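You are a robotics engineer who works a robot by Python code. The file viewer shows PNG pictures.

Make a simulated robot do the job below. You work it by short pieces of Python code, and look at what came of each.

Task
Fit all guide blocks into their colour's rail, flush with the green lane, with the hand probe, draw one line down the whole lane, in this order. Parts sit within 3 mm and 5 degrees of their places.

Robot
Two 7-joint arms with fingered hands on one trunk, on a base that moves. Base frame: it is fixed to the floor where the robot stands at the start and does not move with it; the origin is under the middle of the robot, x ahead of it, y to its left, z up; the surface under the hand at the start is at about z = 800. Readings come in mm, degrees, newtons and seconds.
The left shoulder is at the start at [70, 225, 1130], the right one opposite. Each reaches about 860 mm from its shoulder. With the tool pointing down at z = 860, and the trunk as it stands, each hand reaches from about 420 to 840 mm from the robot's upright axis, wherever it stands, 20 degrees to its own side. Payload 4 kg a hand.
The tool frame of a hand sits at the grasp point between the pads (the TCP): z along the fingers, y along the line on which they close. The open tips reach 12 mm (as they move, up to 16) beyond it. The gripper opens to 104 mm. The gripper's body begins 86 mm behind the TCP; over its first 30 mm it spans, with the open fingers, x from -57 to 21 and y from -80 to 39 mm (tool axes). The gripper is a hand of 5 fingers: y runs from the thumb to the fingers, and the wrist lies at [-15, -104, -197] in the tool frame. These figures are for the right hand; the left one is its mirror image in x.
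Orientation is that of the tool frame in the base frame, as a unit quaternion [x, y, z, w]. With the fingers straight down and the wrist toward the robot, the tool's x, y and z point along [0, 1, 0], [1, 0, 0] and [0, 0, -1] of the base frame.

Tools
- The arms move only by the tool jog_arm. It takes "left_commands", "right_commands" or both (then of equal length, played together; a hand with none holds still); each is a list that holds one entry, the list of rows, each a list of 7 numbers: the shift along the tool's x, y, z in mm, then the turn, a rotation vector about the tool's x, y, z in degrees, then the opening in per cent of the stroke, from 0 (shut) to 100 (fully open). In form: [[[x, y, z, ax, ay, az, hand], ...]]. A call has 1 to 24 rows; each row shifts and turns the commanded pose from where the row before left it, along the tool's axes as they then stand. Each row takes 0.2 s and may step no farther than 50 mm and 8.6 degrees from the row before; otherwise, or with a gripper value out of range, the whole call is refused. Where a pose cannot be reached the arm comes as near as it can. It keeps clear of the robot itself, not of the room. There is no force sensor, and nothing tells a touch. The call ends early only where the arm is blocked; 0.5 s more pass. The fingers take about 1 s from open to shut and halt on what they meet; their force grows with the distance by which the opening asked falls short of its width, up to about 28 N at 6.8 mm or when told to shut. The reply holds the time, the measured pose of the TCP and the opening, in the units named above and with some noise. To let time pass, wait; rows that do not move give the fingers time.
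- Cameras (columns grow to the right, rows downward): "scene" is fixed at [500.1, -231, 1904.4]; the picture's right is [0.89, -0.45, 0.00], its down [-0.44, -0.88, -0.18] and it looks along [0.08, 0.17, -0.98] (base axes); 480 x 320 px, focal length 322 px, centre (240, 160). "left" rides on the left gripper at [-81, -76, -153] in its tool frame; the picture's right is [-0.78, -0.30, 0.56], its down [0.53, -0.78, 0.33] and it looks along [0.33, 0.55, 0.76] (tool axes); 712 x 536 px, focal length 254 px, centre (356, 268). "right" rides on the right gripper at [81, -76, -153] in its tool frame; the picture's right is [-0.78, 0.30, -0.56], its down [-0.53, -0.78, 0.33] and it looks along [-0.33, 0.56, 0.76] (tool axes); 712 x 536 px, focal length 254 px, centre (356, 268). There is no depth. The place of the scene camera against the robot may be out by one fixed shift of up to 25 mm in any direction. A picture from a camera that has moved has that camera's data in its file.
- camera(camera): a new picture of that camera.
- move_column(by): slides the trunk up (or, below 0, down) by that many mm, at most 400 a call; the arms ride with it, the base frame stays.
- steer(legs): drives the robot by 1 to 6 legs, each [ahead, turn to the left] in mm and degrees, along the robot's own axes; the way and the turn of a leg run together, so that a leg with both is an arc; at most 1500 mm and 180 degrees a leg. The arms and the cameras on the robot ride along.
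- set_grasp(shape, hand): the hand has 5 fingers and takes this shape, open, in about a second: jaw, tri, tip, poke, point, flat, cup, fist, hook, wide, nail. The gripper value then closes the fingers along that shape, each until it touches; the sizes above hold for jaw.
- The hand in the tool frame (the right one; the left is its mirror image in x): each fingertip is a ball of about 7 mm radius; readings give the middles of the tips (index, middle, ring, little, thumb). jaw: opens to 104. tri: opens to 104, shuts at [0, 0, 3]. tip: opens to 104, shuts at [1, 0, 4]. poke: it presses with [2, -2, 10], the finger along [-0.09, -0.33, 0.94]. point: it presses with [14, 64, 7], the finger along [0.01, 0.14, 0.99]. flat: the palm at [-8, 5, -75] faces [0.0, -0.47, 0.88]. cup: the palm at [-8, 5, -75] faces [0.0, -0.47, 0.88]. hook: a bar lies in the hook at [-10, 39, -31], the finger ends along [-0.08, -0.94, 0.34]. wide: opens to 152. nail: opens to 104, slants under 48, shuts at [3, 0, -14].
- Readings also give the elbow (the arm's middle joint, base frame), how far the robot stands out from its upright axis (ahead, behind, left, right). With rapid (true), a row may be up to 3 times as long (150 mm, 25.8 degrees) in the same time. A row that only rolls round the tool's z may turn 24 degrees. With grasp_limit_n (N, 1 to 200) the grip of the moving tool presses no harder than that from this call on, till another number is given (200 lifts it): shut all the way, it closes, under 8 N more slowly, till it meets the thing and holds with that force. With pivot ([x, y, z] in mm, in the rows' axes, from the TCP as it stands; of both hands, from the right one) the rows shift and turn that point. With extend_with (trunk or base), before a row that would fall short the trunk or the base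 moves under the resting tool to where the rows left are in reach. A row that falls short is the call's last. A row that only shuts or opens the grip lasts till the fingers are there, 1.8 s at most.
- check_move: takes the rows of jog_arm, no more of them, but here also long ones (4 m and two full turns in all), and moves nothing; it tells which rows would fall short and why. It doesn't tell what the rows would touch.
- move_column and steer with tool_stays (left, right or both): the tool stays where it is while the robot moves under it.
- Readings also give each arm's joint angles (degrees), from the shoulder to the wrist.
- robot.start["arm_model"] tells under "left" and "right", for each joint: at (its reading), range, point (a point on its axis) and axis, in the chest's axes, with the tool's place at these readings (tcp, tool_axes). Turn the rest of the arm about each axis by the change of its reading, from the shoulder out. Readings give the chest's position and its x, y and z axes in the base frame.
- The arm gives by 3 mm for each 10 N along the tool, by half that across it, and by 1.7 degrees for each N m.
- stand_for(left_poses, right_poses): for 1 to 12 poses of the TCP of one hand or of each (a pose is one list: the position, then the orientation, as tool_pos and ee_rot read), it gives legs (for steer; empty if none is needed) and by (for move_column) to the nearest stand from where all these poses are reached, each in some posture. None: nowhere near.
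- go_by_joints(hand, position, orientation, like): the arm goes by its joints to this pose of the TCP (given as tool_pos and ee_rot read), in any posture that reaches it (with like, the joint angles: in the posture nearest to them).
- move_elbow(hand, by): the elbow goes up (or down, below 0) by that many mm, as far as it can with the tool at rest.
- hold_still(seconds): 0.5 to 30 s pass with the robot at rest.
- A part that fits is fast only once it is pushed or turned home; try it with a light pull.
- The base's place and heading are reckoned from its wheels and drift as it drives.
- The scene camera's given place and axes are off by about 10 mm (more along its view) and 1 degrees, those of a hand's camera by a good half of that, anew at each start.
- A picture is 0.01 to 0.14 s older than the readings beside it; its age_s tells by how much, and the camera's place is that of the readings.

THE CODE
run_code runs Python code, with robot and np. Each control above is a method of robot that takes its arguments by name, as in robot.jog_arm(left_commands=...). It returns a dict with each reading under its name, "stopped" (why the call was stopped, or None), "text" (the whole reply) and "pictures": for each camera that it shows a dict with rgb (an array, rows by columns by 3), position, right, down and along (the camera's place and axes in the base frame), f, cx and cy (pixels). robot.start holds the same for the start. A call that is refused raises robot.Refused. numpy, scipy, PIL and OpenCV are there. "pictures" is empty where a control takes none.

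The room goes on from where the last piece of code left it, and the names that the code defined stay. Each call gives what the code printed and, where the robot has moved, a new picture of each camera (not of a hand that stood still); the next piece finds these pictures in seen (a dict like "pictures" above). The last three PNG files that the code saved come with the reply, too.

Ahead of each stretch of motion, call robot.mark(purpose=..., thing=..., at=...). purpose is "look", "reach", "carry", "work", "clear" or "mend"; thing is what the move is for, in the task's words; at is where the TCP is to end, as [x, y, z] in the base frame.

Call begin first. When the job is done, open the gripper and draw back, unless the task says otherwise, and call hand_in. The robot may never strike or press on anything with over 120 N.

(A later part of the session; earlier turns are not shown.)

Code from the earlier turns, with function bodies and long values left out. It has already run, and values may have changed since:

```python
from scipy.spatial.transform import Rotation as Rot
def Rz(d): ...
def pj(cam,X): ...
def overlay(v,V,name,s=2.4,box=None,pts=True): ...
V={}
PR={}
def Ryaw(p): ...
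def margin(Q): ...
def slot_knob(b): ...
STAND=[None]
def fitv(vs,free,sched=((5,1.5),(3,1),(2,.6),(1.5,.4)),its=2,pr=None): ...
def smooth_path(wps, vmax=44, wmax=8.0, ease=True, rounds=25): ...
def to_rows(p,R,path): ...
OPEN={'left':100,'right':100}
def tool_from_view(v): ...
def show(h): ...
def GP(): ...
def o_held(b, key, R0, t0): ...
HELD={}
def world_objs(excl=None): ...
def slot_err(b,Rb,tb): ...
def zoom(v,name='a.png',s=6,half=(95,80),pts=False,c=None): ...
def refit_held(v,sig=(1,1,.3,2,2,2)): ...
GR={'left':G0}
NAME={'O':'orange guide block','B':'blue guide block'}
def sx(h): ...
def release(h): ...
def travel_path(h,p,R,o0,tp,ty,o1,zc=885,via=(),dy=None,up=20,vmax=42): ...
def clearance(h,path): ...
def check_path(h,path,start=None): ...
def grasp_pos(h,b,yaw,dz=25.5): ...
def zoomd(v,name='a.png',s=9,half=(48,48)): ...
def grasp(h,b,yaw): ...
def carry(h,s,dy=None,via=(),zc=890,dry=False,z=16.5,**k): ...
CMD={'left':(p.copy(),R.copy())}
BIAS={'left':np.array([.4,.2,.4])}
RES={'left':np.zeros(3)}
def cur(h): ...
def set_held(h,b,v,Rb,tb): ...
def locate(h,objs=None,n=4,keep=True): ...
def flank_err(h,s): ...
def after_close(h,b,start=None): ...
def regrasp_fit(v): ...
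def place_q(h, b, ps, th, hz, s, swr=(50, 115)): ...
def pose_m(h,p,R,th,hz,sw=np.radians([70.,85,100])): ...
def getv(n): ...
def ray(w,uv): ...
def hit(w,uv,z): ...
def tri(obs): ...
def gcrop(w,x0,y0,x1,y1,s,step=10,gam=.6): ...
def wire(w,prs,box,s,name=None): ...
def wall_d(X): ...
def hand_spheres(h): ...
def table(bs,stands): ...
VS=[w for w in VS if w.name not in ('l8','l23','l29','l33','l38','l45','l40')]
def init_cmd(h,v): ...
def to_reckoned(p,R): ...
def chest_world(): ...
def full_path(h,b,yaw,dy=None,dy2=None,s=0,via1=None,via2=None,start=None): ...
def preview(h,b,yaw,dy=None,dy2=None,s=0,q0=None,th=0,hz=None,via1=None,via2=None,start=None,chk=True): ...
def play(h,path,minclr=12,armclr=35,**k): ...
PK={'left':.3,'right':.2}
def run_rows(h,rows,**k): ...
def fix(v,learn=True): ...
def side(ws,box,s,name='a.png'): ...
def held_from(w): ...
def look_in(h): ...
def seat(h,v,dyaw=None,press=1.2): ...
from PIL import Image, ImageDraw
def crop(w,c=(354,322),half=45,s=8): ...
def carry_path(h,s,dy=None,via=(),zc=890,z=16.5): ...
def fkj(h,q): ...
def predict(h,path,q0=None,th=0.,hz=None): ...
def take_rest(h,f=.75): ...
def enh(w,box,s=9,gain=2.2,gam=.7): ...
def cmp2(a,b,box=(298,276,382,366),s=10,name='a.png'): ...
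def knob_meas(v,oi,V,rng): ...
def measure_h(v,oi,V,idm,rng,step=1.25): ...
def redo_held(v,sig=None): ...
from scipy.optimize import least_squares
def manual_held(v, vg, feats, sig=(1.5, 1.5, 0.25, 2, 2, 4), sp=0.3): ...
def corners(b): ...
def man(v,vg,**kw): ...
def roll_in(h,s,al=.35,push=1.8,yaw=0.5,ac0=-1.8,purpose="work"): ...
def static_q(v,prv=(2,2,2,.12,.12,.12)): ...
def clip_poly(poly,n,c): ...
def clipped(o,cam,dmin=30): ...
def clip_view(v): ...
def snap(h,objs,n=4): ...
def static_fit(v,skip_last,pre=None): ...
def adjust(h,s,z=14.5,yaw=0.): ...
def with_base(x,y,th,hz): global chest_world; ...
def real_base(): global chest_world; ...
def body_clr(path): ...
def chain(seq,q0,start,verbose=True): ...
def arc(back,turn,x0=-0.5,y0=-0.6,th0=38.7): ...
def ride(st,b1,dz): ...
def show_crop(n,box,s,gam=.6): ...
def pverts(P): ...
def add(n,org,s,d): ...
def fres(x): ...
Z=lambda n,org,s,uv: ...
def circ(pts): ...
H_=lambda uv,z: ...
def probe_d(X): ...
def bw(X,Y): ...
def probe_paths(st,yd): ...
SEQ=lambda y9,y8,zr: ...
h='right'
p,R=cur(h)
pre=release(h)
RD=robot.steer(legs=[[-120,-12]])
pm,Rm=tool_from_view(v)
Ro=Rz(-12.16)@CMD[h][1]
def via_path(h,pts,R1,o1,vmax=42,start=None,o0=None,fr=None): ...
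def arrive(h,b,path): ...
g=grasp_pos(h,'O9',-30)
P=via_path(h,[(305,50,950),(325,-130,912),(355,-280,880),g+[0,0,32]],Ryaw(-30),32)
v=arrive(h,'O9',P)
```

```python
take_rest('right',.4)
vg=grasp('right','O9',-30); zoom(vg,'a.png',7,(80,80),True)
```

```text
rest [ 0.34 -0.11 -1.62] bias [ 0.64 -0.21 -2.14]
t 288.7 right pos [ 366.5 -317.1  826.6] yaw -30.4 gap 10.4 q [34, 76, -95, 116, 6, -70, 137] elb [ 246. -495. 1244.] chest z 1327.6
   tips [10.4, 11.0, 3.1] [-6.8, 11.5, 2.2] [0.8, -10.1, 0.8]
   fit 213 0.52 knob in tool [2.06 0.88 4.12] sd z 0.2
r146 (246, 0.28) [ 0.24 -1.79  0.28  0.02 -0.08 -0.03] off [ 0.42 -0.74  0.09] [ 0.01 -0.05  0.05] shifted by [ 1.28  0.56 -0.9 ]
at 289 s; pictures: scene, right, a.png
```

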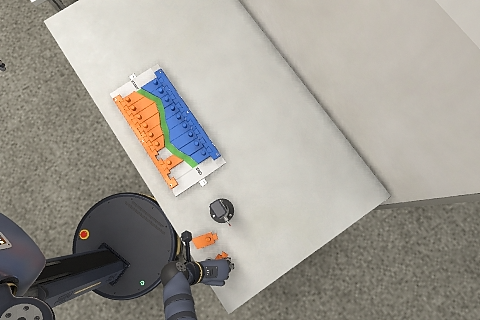

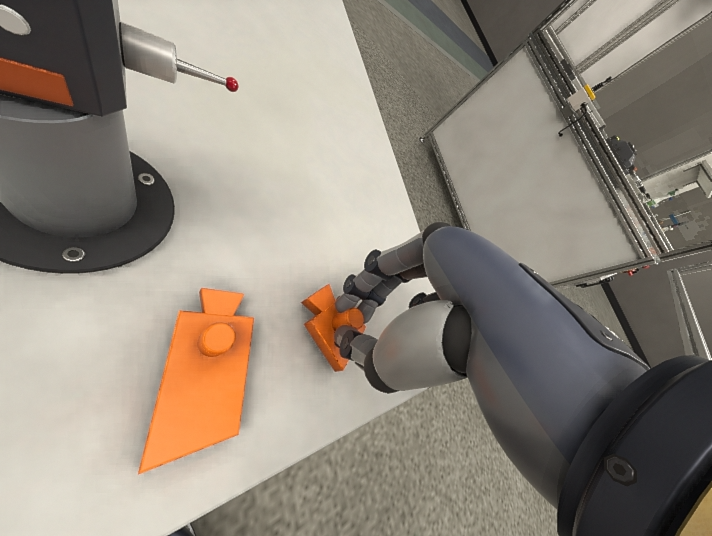

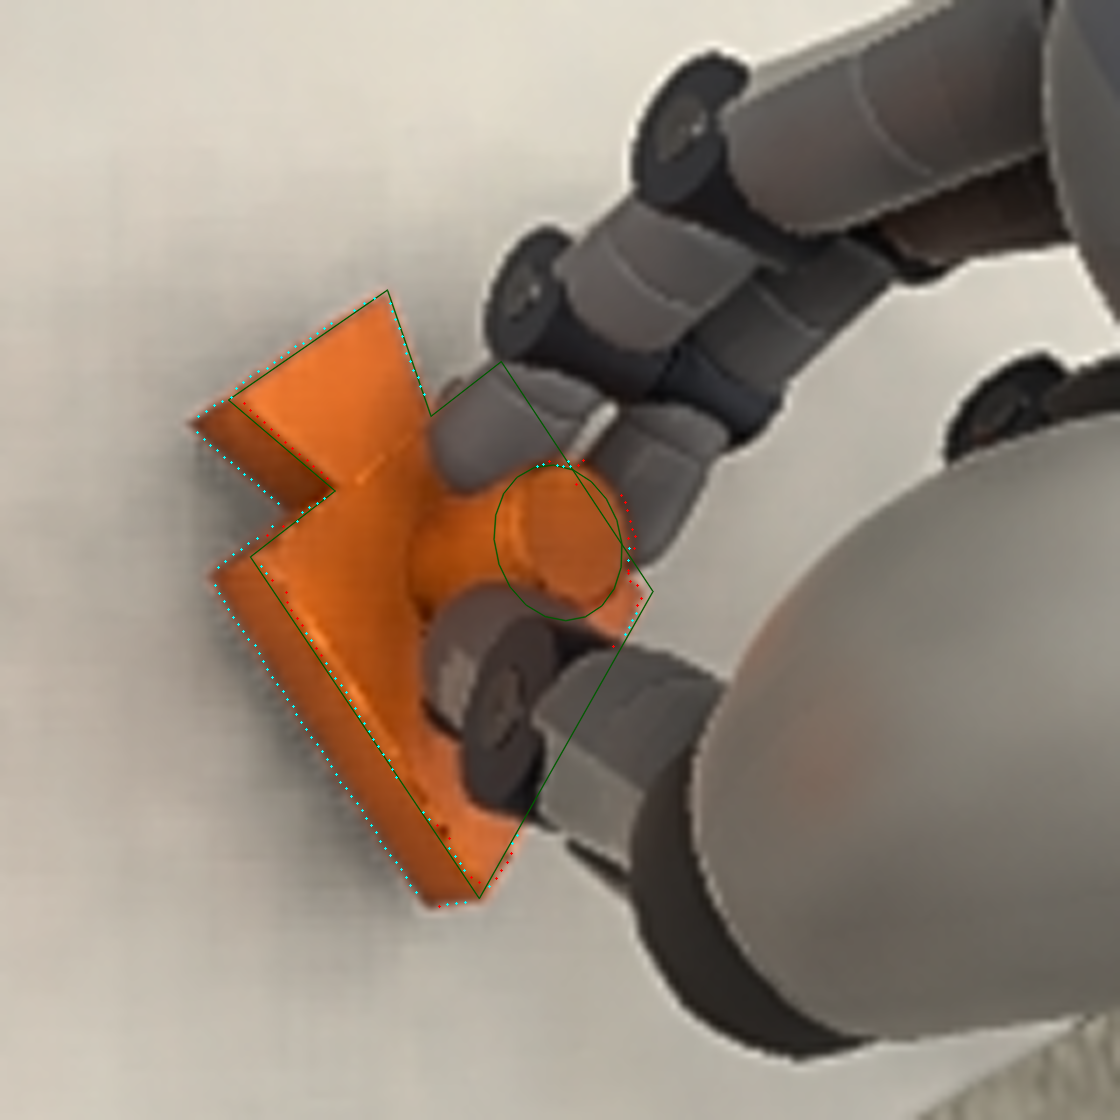

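```python
vg.err=refit_held(vg,(2,2,2,3,3,3)); GR[h]=HELD[h]; print('knob in tool',HELD[h][2]+HELD[h][1]@GP())
BIAS['right']=np.array([-.3,1.5,-1.2])
v=carry('right',1,z=17.5,dy=156,via=[(355,-275,890),(335,-120,890),(348,60,890)]); cmp2(vg,v,box=(292,276,384,380),s=9)
```

```text
held 223 0.35 moved in hand [-0.07 -0.43  1.01  4.71  1.37 -0.  ] sd [0.08 0.18 0.27 0.35 0.31 0.19]
   vs slot: along -7.99 across -408.66 up -8.00 | roll 0.46 pitch 6.80 yaw -155.72
knob in tool [1.66 1.04 3.11]
24 rows, clearance probe/wall (32, 453) arm 103 forecast q [  72.   26. -113.   77.  119.  -36.  -69.]
t 294.0 right pos [352.7  98.8 852.2] yaw 125.3 gap 10.5 q [71, 27, -111, 77, 116, -37, -68] elb [ 373. -227. 1222.] chest z 1327.7
r147 (749, 0.21) [-1.44  1.01  0.04 -0.06 -0.13  0.  ] off [-0.74 -1.6  -1.49] [ 0.18  0.12 -0.24]
   held 168 0.29 moved in hand [ 1.    0.21  0.03  2.64  0.34 -2.26] sd [0.1  0.14 0.23 0.39 0.37 0.23]
   vs slot: along 0.31 across -0.93 up 17.14 | roll -4.14 pitch 0.21 yaw -2.49
   low flank: along 0.74 toward low side -0.65 height 16.47
at 294 s; pictures: scene, right, a.png
```

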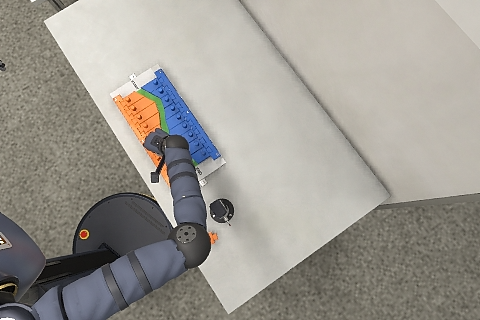

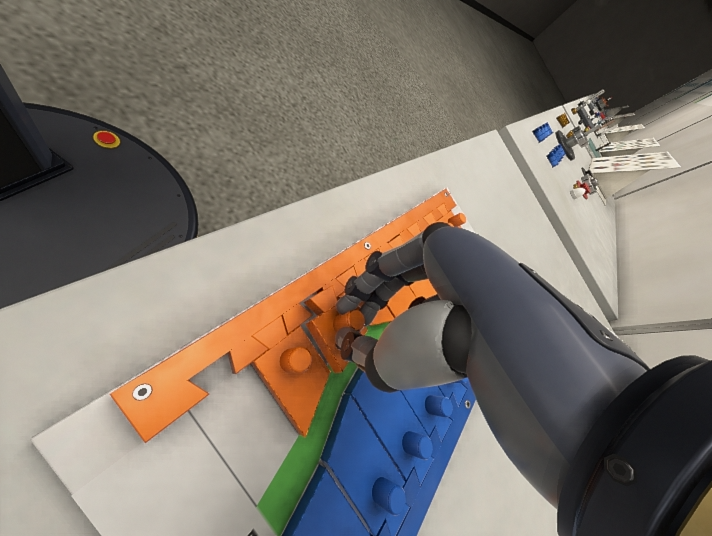

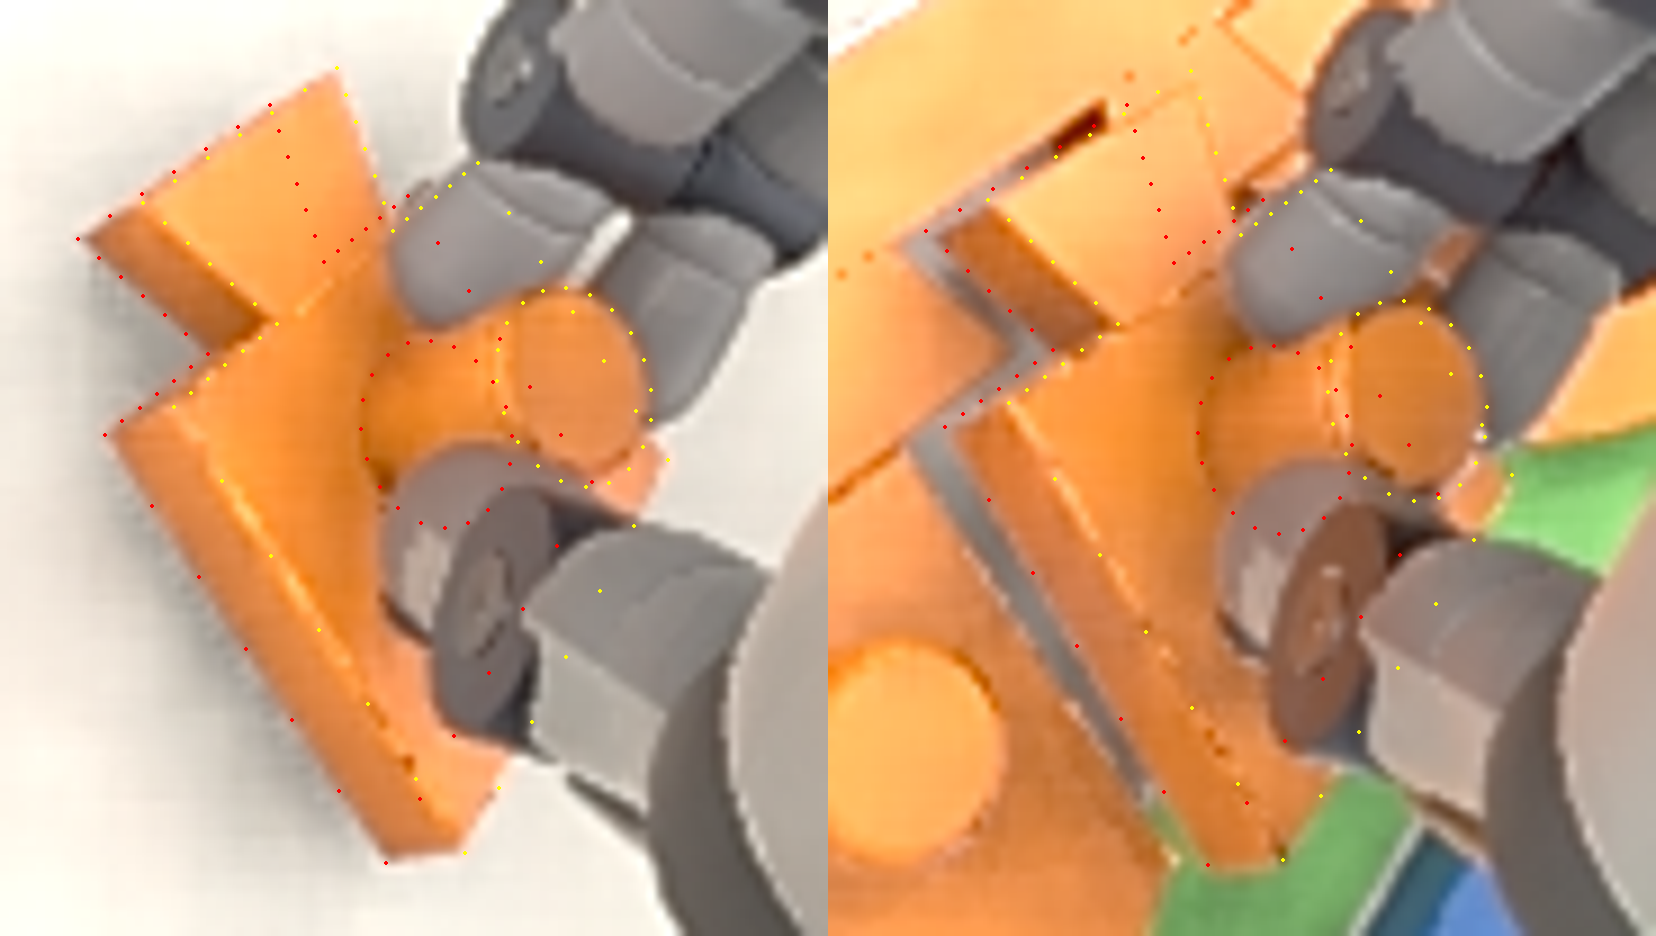

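```python
def big(w,box,s=14,name='a.png',gam=1.0):
    im=np.clip(w.img[box[1]:box[3],box[0]:box[2]]/255.,0,1)**gam; I=Image.fromarray((im*255).astype(np.uint8)).resize(((box[2]-box[0])*s,(box[3]-box[1])*s),Image.BICUBIC); I.save(name); return I
big(v,(296,278,376,378),12,'a.png'); big(vg,(296,278,376,378),12,'b.png')
```

```text
at 294 s; pictures: a.png, b.png
```

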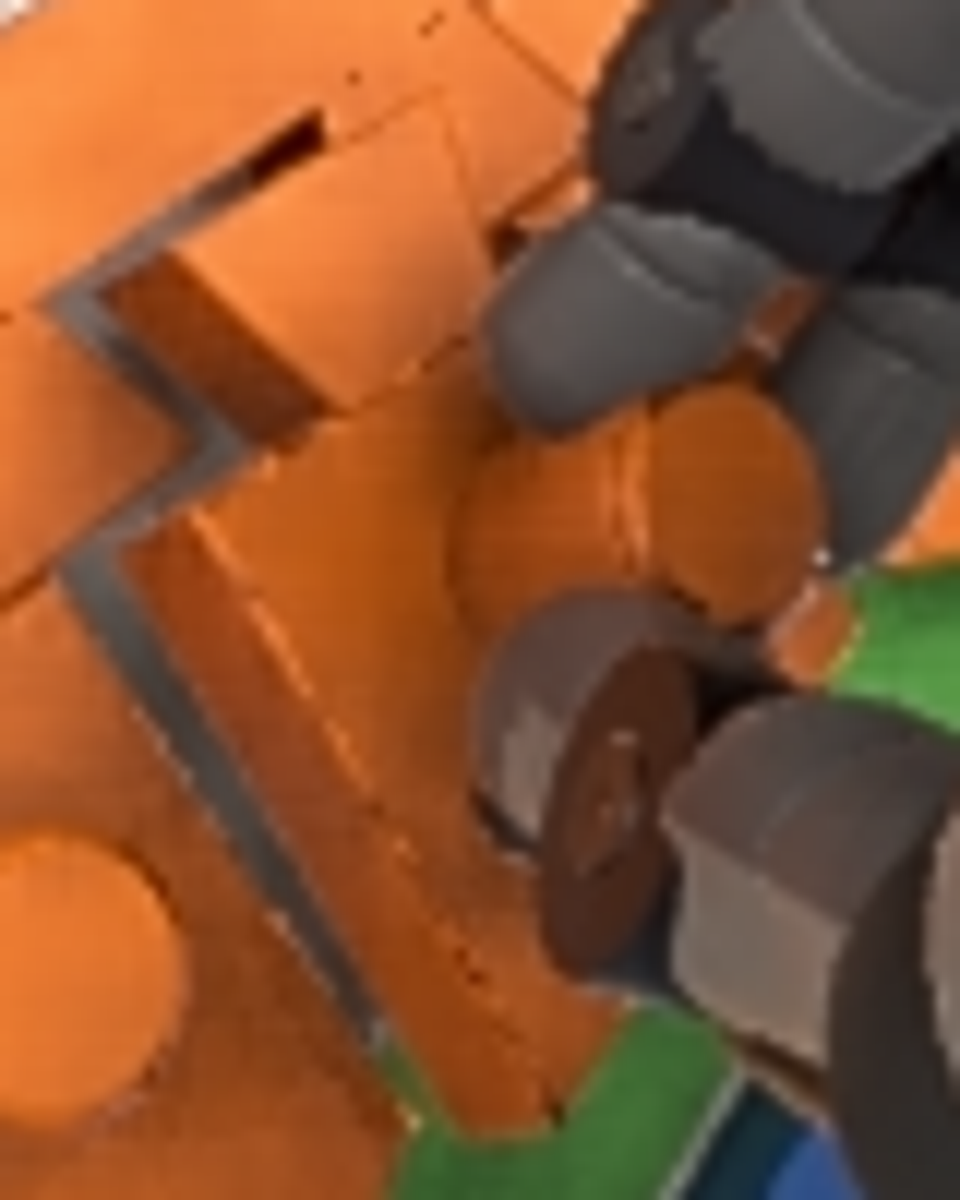

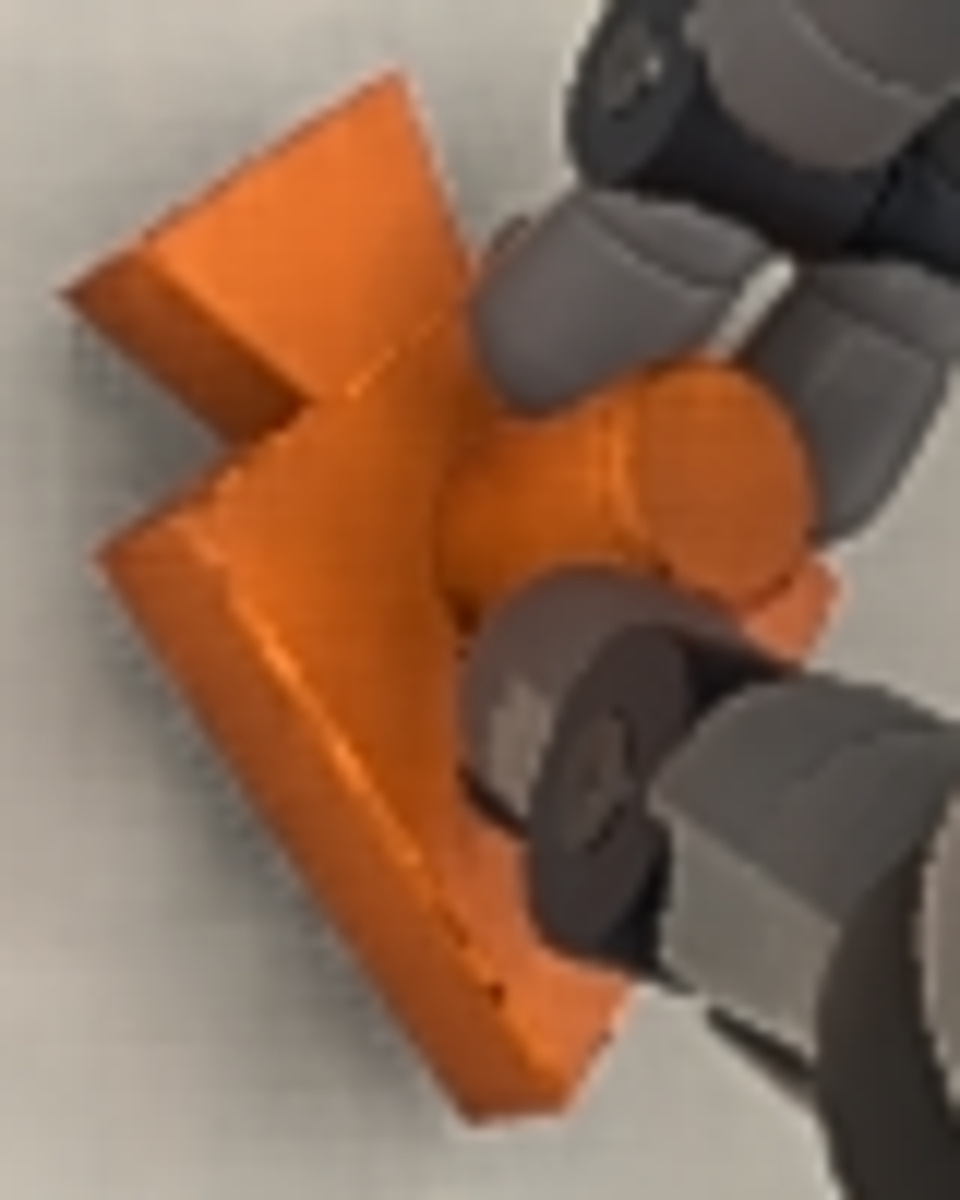

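```python
def abs_held(v,org,s,kz=(3.6,.7),sp=.45,apply=True,**kw):
    h=v.cn; b,Rr,tr=HELD[h]; p,R=tool_from_view(v); c=corners(b); X=np.array([c[k] for k in kw],float); U=np.array(org)+np.array(list(kw.values()),float)/s
    wk='w_'+v.name; o=o_held(b,wk,R@Rr,p+R@tr); cam=v.cam(V)
    def f(w):
        V[wk]=w; _,Rb,tb=o.fn(V); return np.r_[((pj(cam,X@Rb.T+tb)-U)/sp).ravel(),(((tb+Rb@GP()-p)@R)[2]-kz[0])/kz[1],w[3:]/8]
    q=least_squares(f,np.zeros(6)); r=f(q.x); _,Rb,tb=o.fn(V); v.objs[-1]=o; sd=np.sqrt(np.diag(np.linalg.inv(q.jac.T@q.jac)))
    print('   abs',q.x.round(2),'sd',sd.round(2),'res',(r[:-4]*sp).round(1),'knob in tool',((tb+Rb@GP()-p)@R).round(2),'block z axis',np.degrees(Rb[:2,2]).round(1),'origin z',tb[2].round(2))
    if apply: set_held(h,b,v,Rb,tb); v.err=slot_err(b,Rb,tb)
abs_held(vg,(296,278),12,apply=False,dm0=(58,293),dm1=(143,245),dp1=(400,65),nm1=(310,398),nm0=(238,450),sm0=(93,556),sm1=(175,515),em0=(470,1128),em1=(567,1115),ep1=(845,585),k=(703,490))
abs_held(v,(296,278),12,dm0=(92,293),dm1=(168,248),dp1=(447,88),nm1=(335,410),nm0=(252,450),sm0=(108,546),sm1=(185,507),em0=(456,1140),em1=(553,1130),ep1=(862,610),k=(717,508)); flank_err(h,1); zoomd(v)
```

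```text
abs [ 1.06  0.77 -0.43 -0.03  1.93  1.7 ] sd [0.17 0.3  0.49 0.71 0.62 0.38] res [-0.1  0.1 -0.5  0.1  0.1  0.2  0.6  0.7 -0.6 -0.3 -0.1 -0.2  0.   0.  -0.2 -0.4 -0.  -0.4  0.5  0.4  0.5 -0.3] knob in tool [1.92 1.16 3.53] block z axis [ 1.8 -2.5] origin z 802.66
   abs [ 0.15  0.17 -0.91  0.66 -1.73 -1.24] sd [0.16 0.3  0.5  0.72 0.64 0.37] res [-0.4 -0.2 -0.3 -0.3 -0.6 -0.6  0.2  0.1  0.2 -0.1  0.1  0.1  0.4  0.4  0.  -0.4 -0.  -0.3  0.5  1.1  0.1  0.1] knob in tool [0.51 0.72 4.  ] block z axis [-1.9  3.5] origin z 827.3
   vs slot: along 1.13 across -0.30 up 15.75 | roll -3.69 pitch -1.54 yaw -3.79
   low flank: along 1.79 toward low side 0.11 height 14.94
at 294 s; pictures: a.png
```

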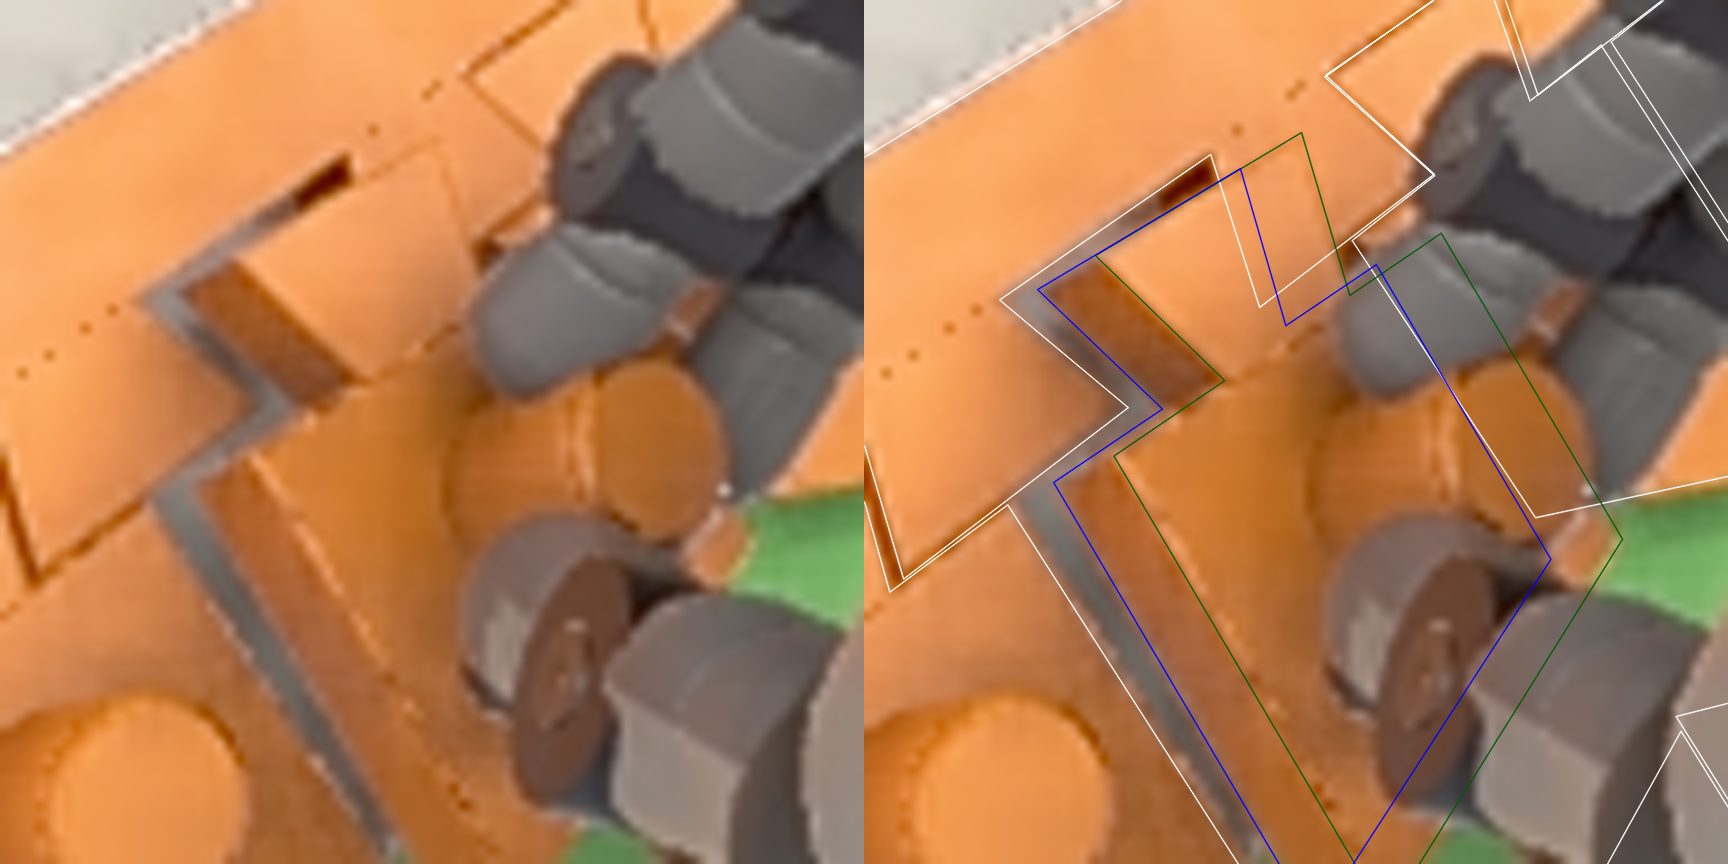

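```python
GR[h]=HELD[h]; take_rest(h,.4)
v0=v; v=adjust('right',1,z=14.5); big(v,(296,278,376,378),12,'b.png'); zoomd(v)
```

```text
rest [-0.29 -0.63 -0.59] bias [-0.86  0.28 -2.34]
t 294.8 right pos [353.5  99.6 853.7] yaw 129.4 gap 10.3 q [71, 23, -111, 73, 119, -44, -72] elb [ 373. -210. 1222.] chest z 1330.2
r148 (740, 0.29) [-2.68  1.28 -0.6  -0.07 -0.08 -0.02] off [-0.38  0.04  1.57] [0.1  0.08 0.26]
   held 167 0.46 moved in hand [-0.13  0.05  0.07 -1.84  0.49  0.16] sd [0.09 0.13 0.22 0.46 0.41 0.25]
   vs slot: along -0.41 across -2.06 up 17.61 | roll -8.64 pitch 0.78 yaw 0.47
   low flank: along -0.50 toward low side -2.22 height 16.27
at 295 s; pictures: scene, right, b.png, a.png
```

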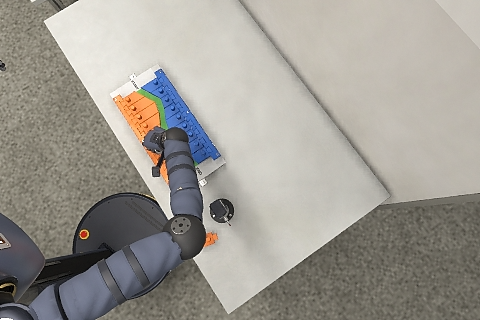

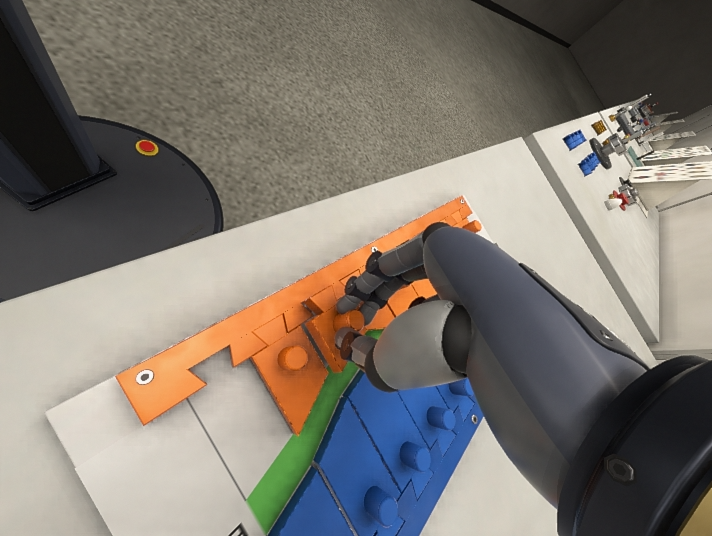

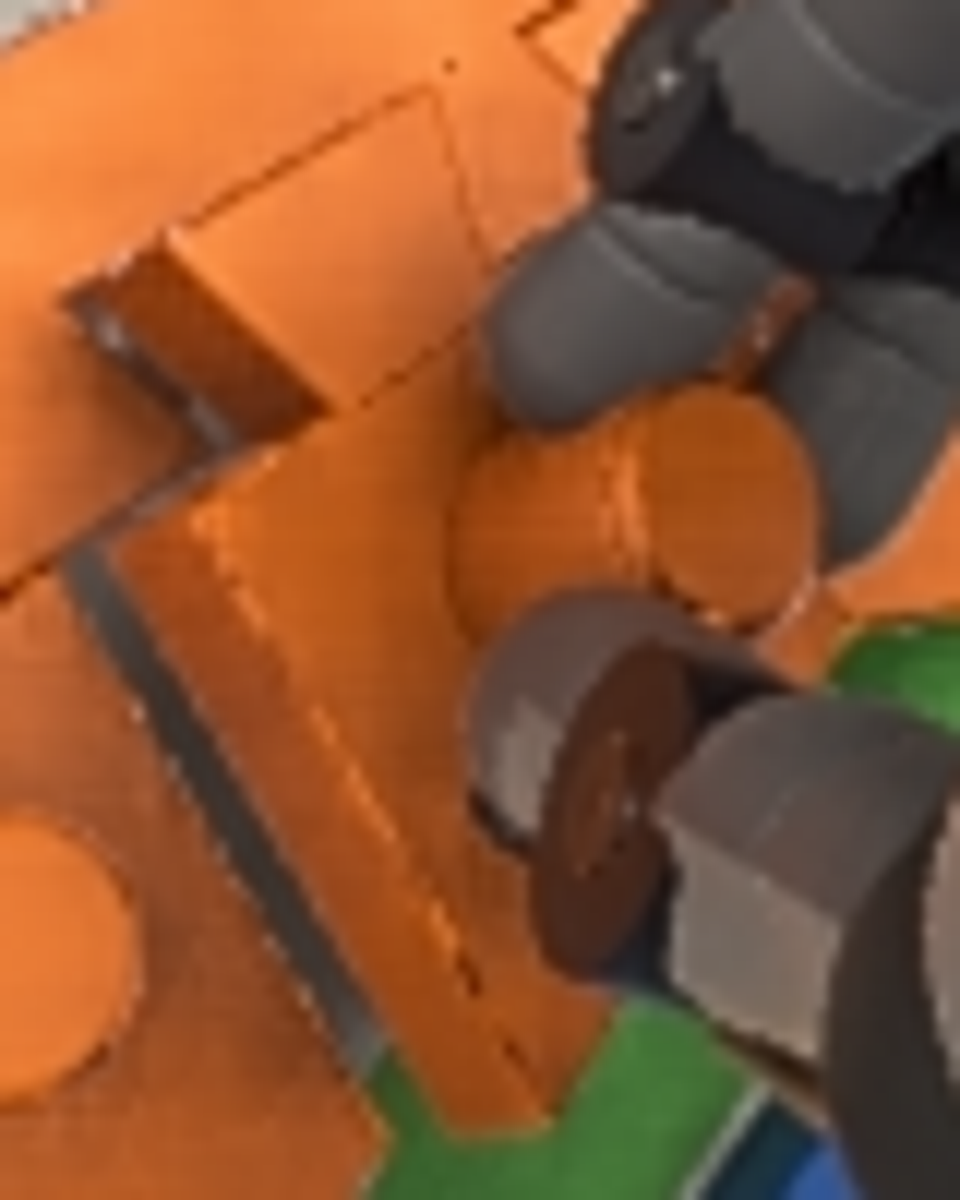

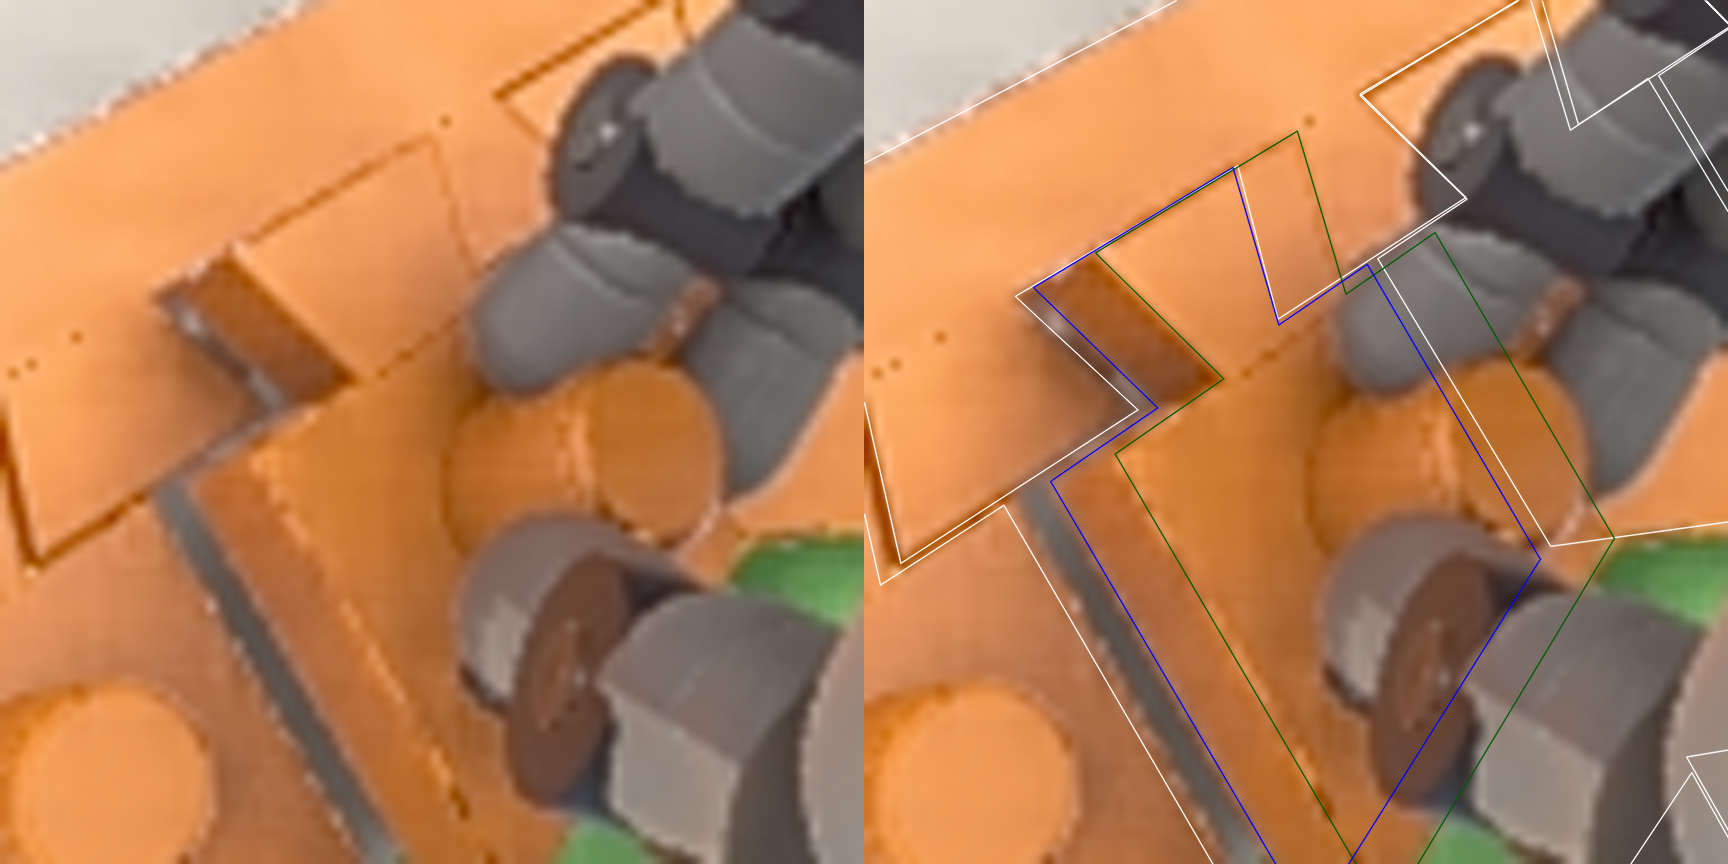

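```python
import inspect
zoomd(v)
```

```text
at 295 s; pictures: a.png
```

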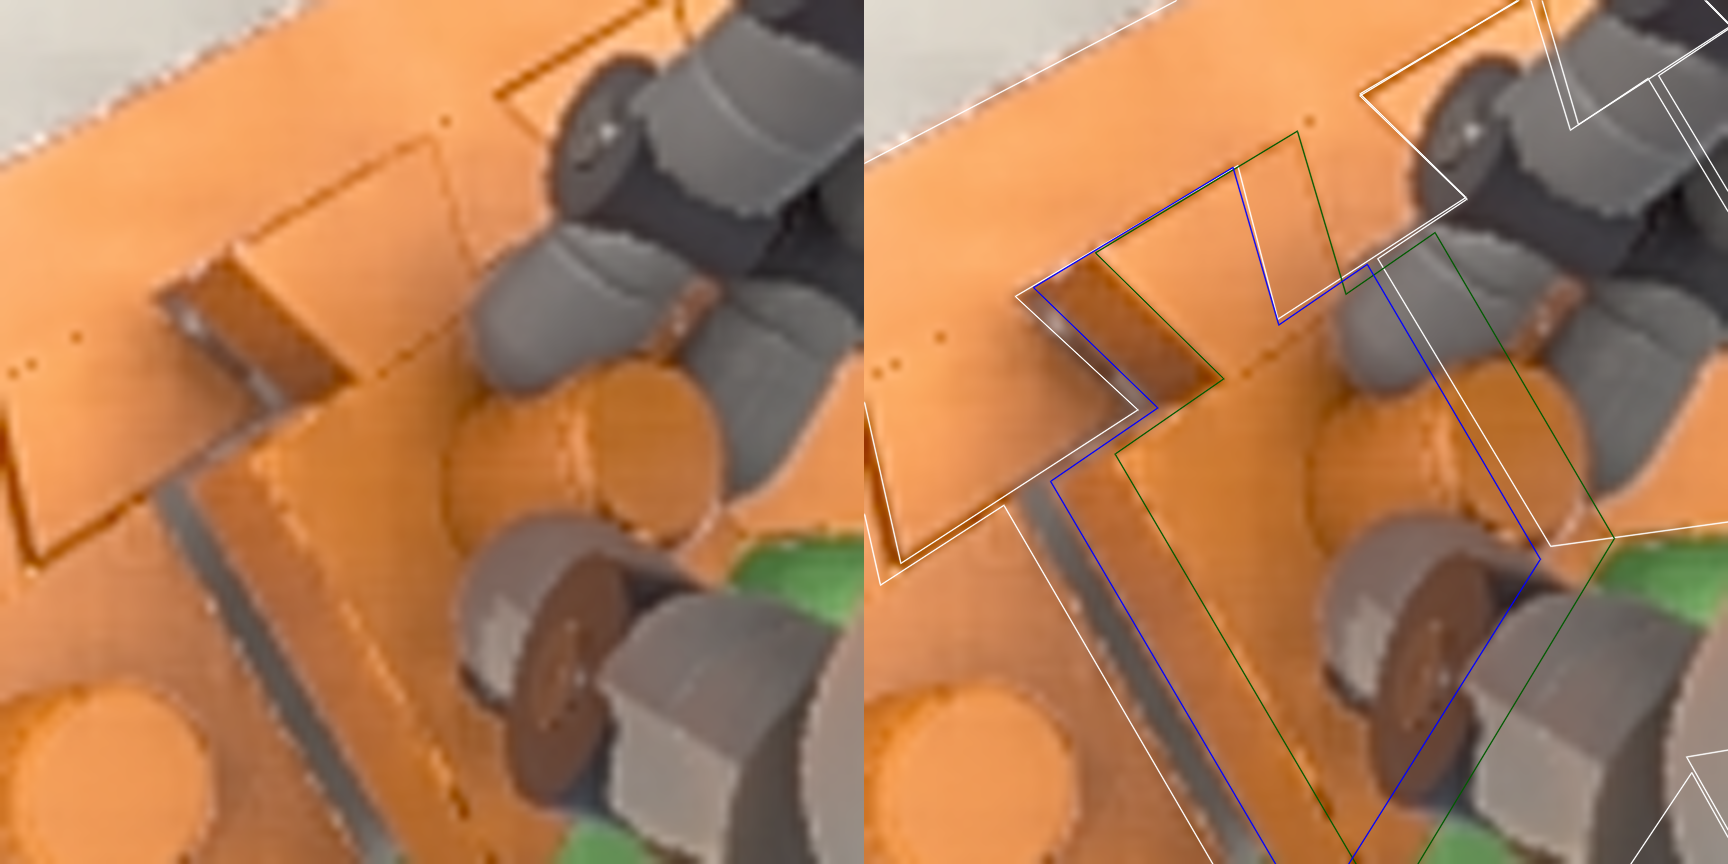

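```python
print(HELD['right'])
import copy
H_auto=copy.deepcopy(HELD['right'])
```

```text
('O9', array([[-0.85, -0.52, -0.04],
       [-0.52,  0.85,  0.05],
       [ 0.01,  0.06, -1.  ]]), array([14.55,  7.88, 24.45]))
at 295 s; pictures: none, as the robot has not moved
```

```python
abs_held(v,(296,278),12,dm0=(88,291),dm1=(162,242),dp1=(438,86),nm1=(333,409),nm0=(245,450),sm0=(103,548),sm1=(183,508),em0=(447,1138),em1=(550,1128),k=(712,509)); flank_err('right',1)
zoomd(v)
```

```text
abs [-0.   -0.36 -0.01  1.45 -1.12 -0.75] sd [0.15 0.3  0.55 0.93 0.75 0.42] res [-0.3 -0.1 -0.1  0.  -0.1 -0.2 -0.   0.1  0.4  0.   0.1 -0.1  0.1  0.1  0.2  0.2 -0.4  0.1  0.2 -0.2] knob in tool [0.81 0.56 3.97] block z axis [-1.5  7.2] origin z 828.73
   vs slot: along -0.03 across -1.76 up 17.18 | roll -7.36 pitch -0.47 yaw -0.37
   low flank: along 0.03 toward low side -1.80 height 15.89
at 295 s; pictures: a.png
```

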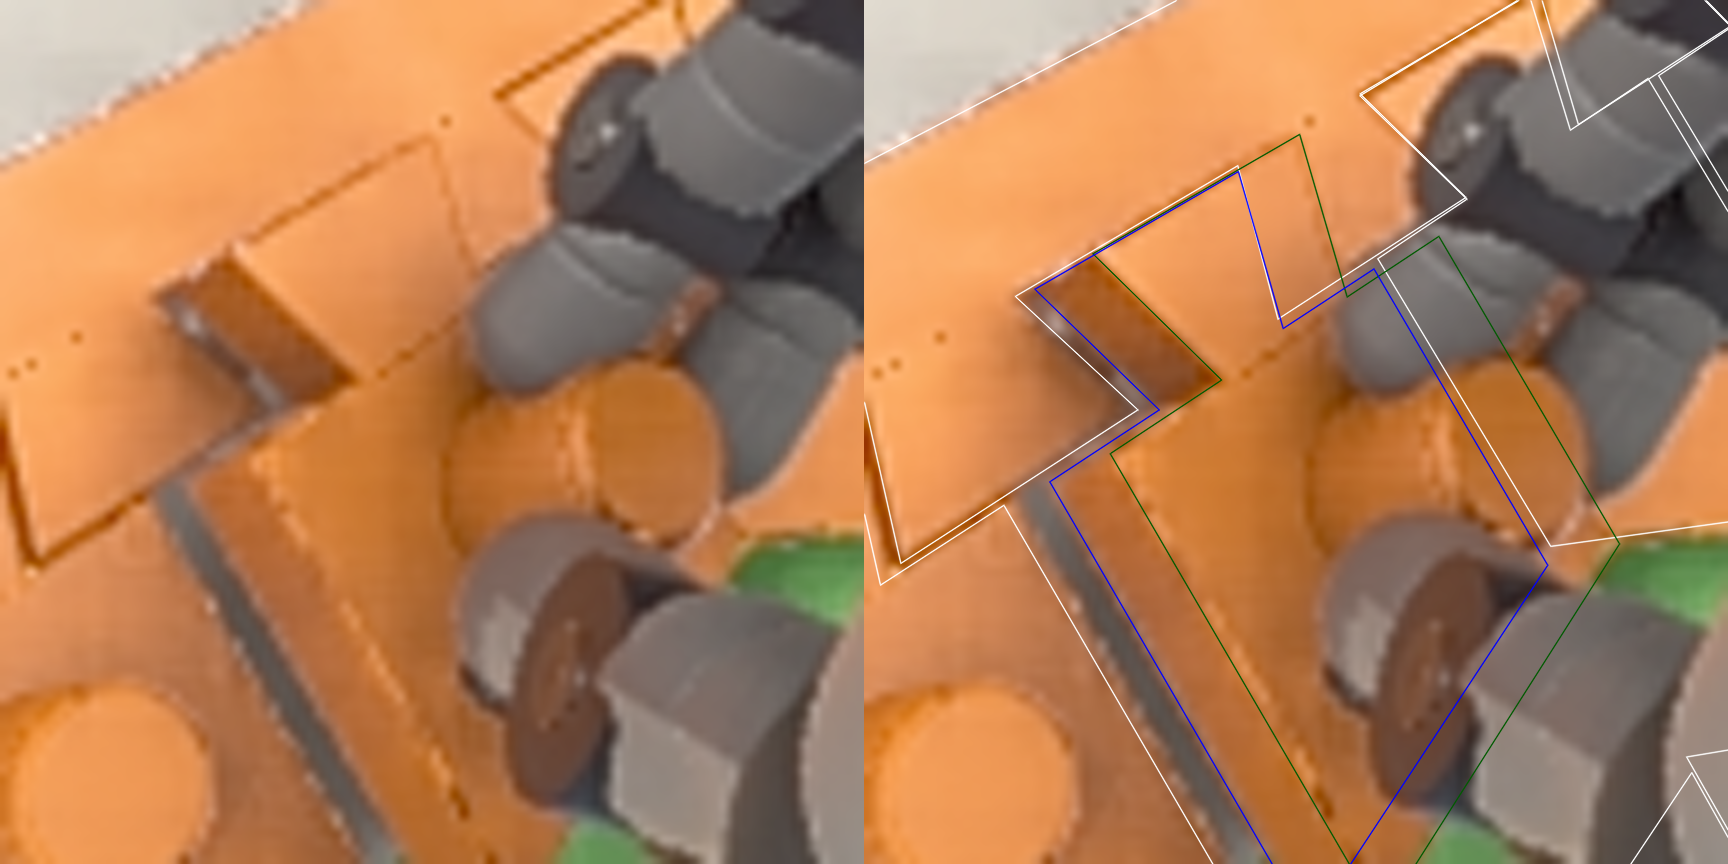

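```python
v=roll_in('right',1,al=.35,yaw=0); zoomd(v)
```

```text
t 296.7 right pos [353.4 100.6 842.5] yaw 129.7 gap 10.5 q [65, 27, -105, 72, 122, -42, -82] elb [ 364. -233. 1199.] chest z 1330.2
r149 (744, 0.32) [-1.81  1.06  0.08 -0.02 -0.05 -0.01] off [0.18 1.45 0.89] [ 0.17 -0.13 -0.05]
   held 116 0.53 moved in hand [ 0.13 -0.07  0.01 -2.25  1.96  2.84] sd [0.1  0.23 0.35 0.67 0.53 0.42]
   vs slot: along -0.11 across 0.12 up 6.99 | roll -1.80 pitch 2.10 yaw 2.78
at 297 s; pictures: scene, right, a.png
```

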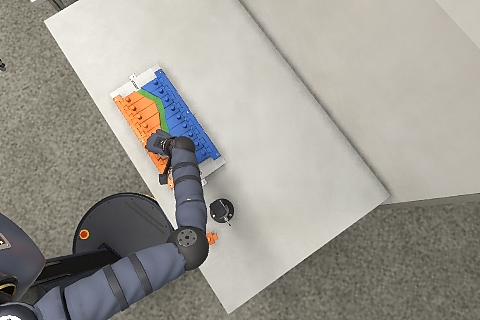

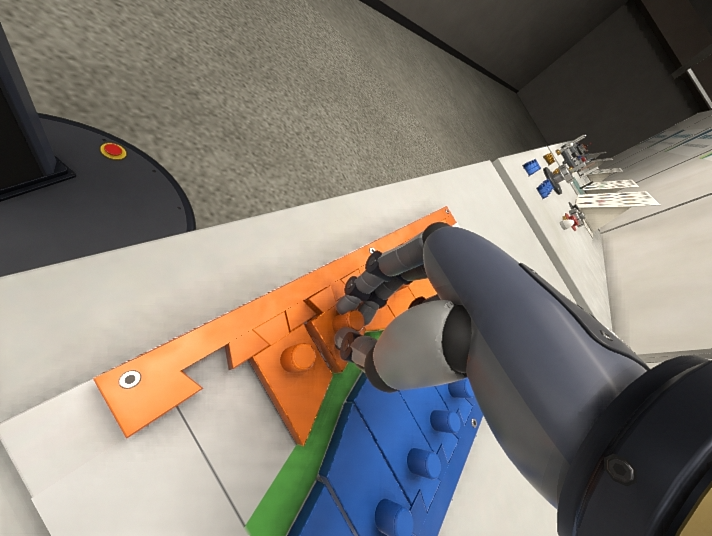

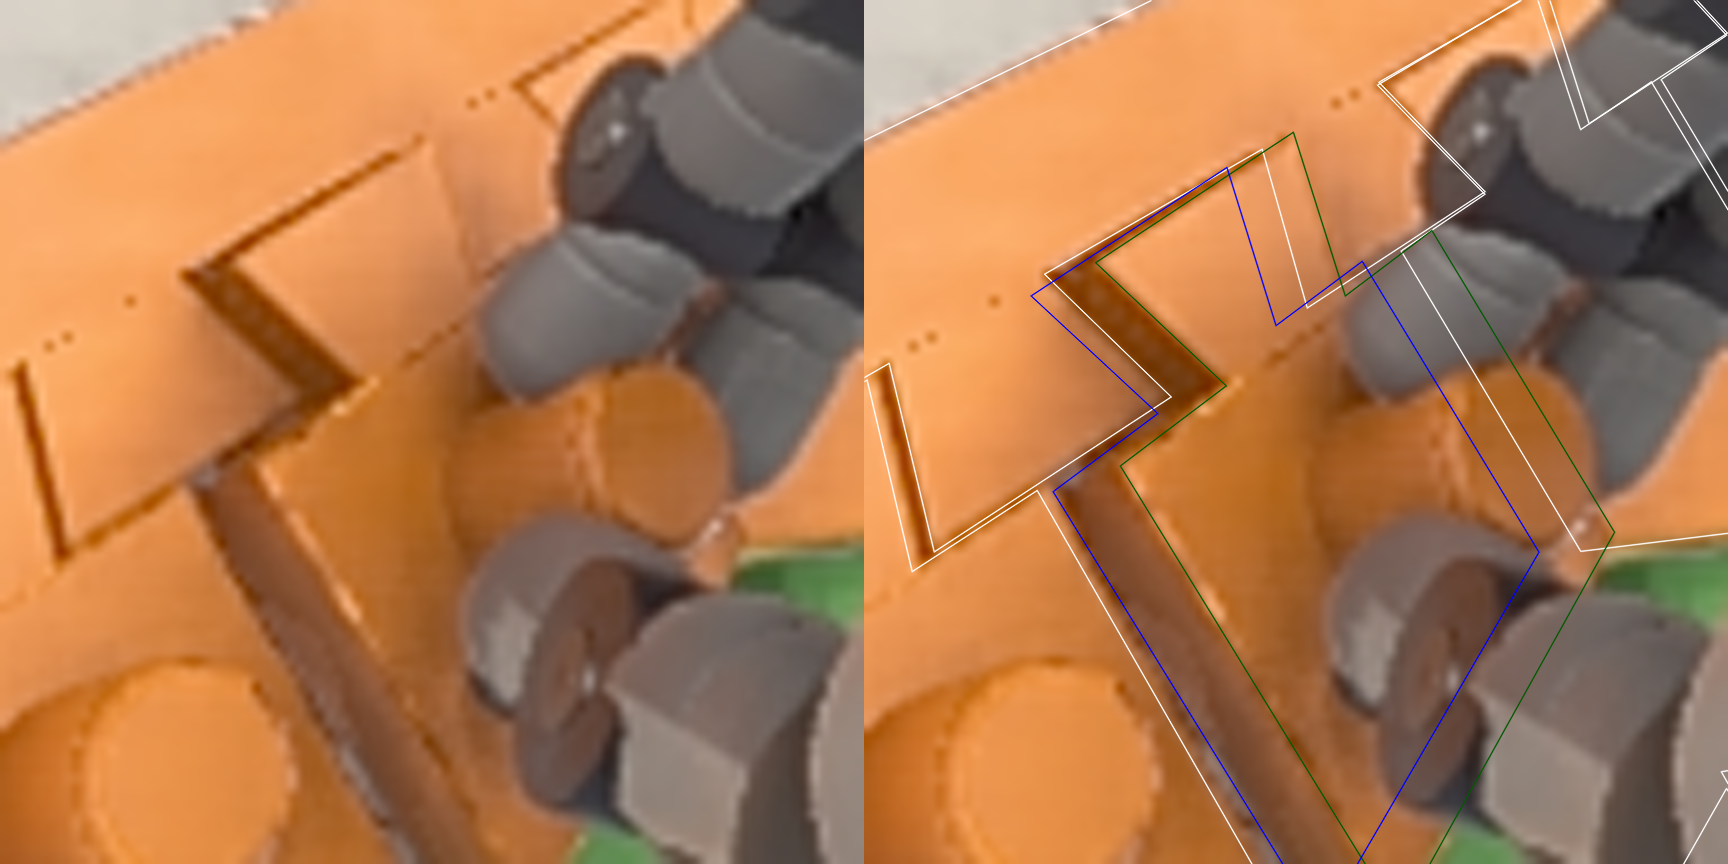

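```python
cmp2(vg,v,box=(290,270,390,380),s=8)
```

```text
at 297 s; pictures: a.png
```

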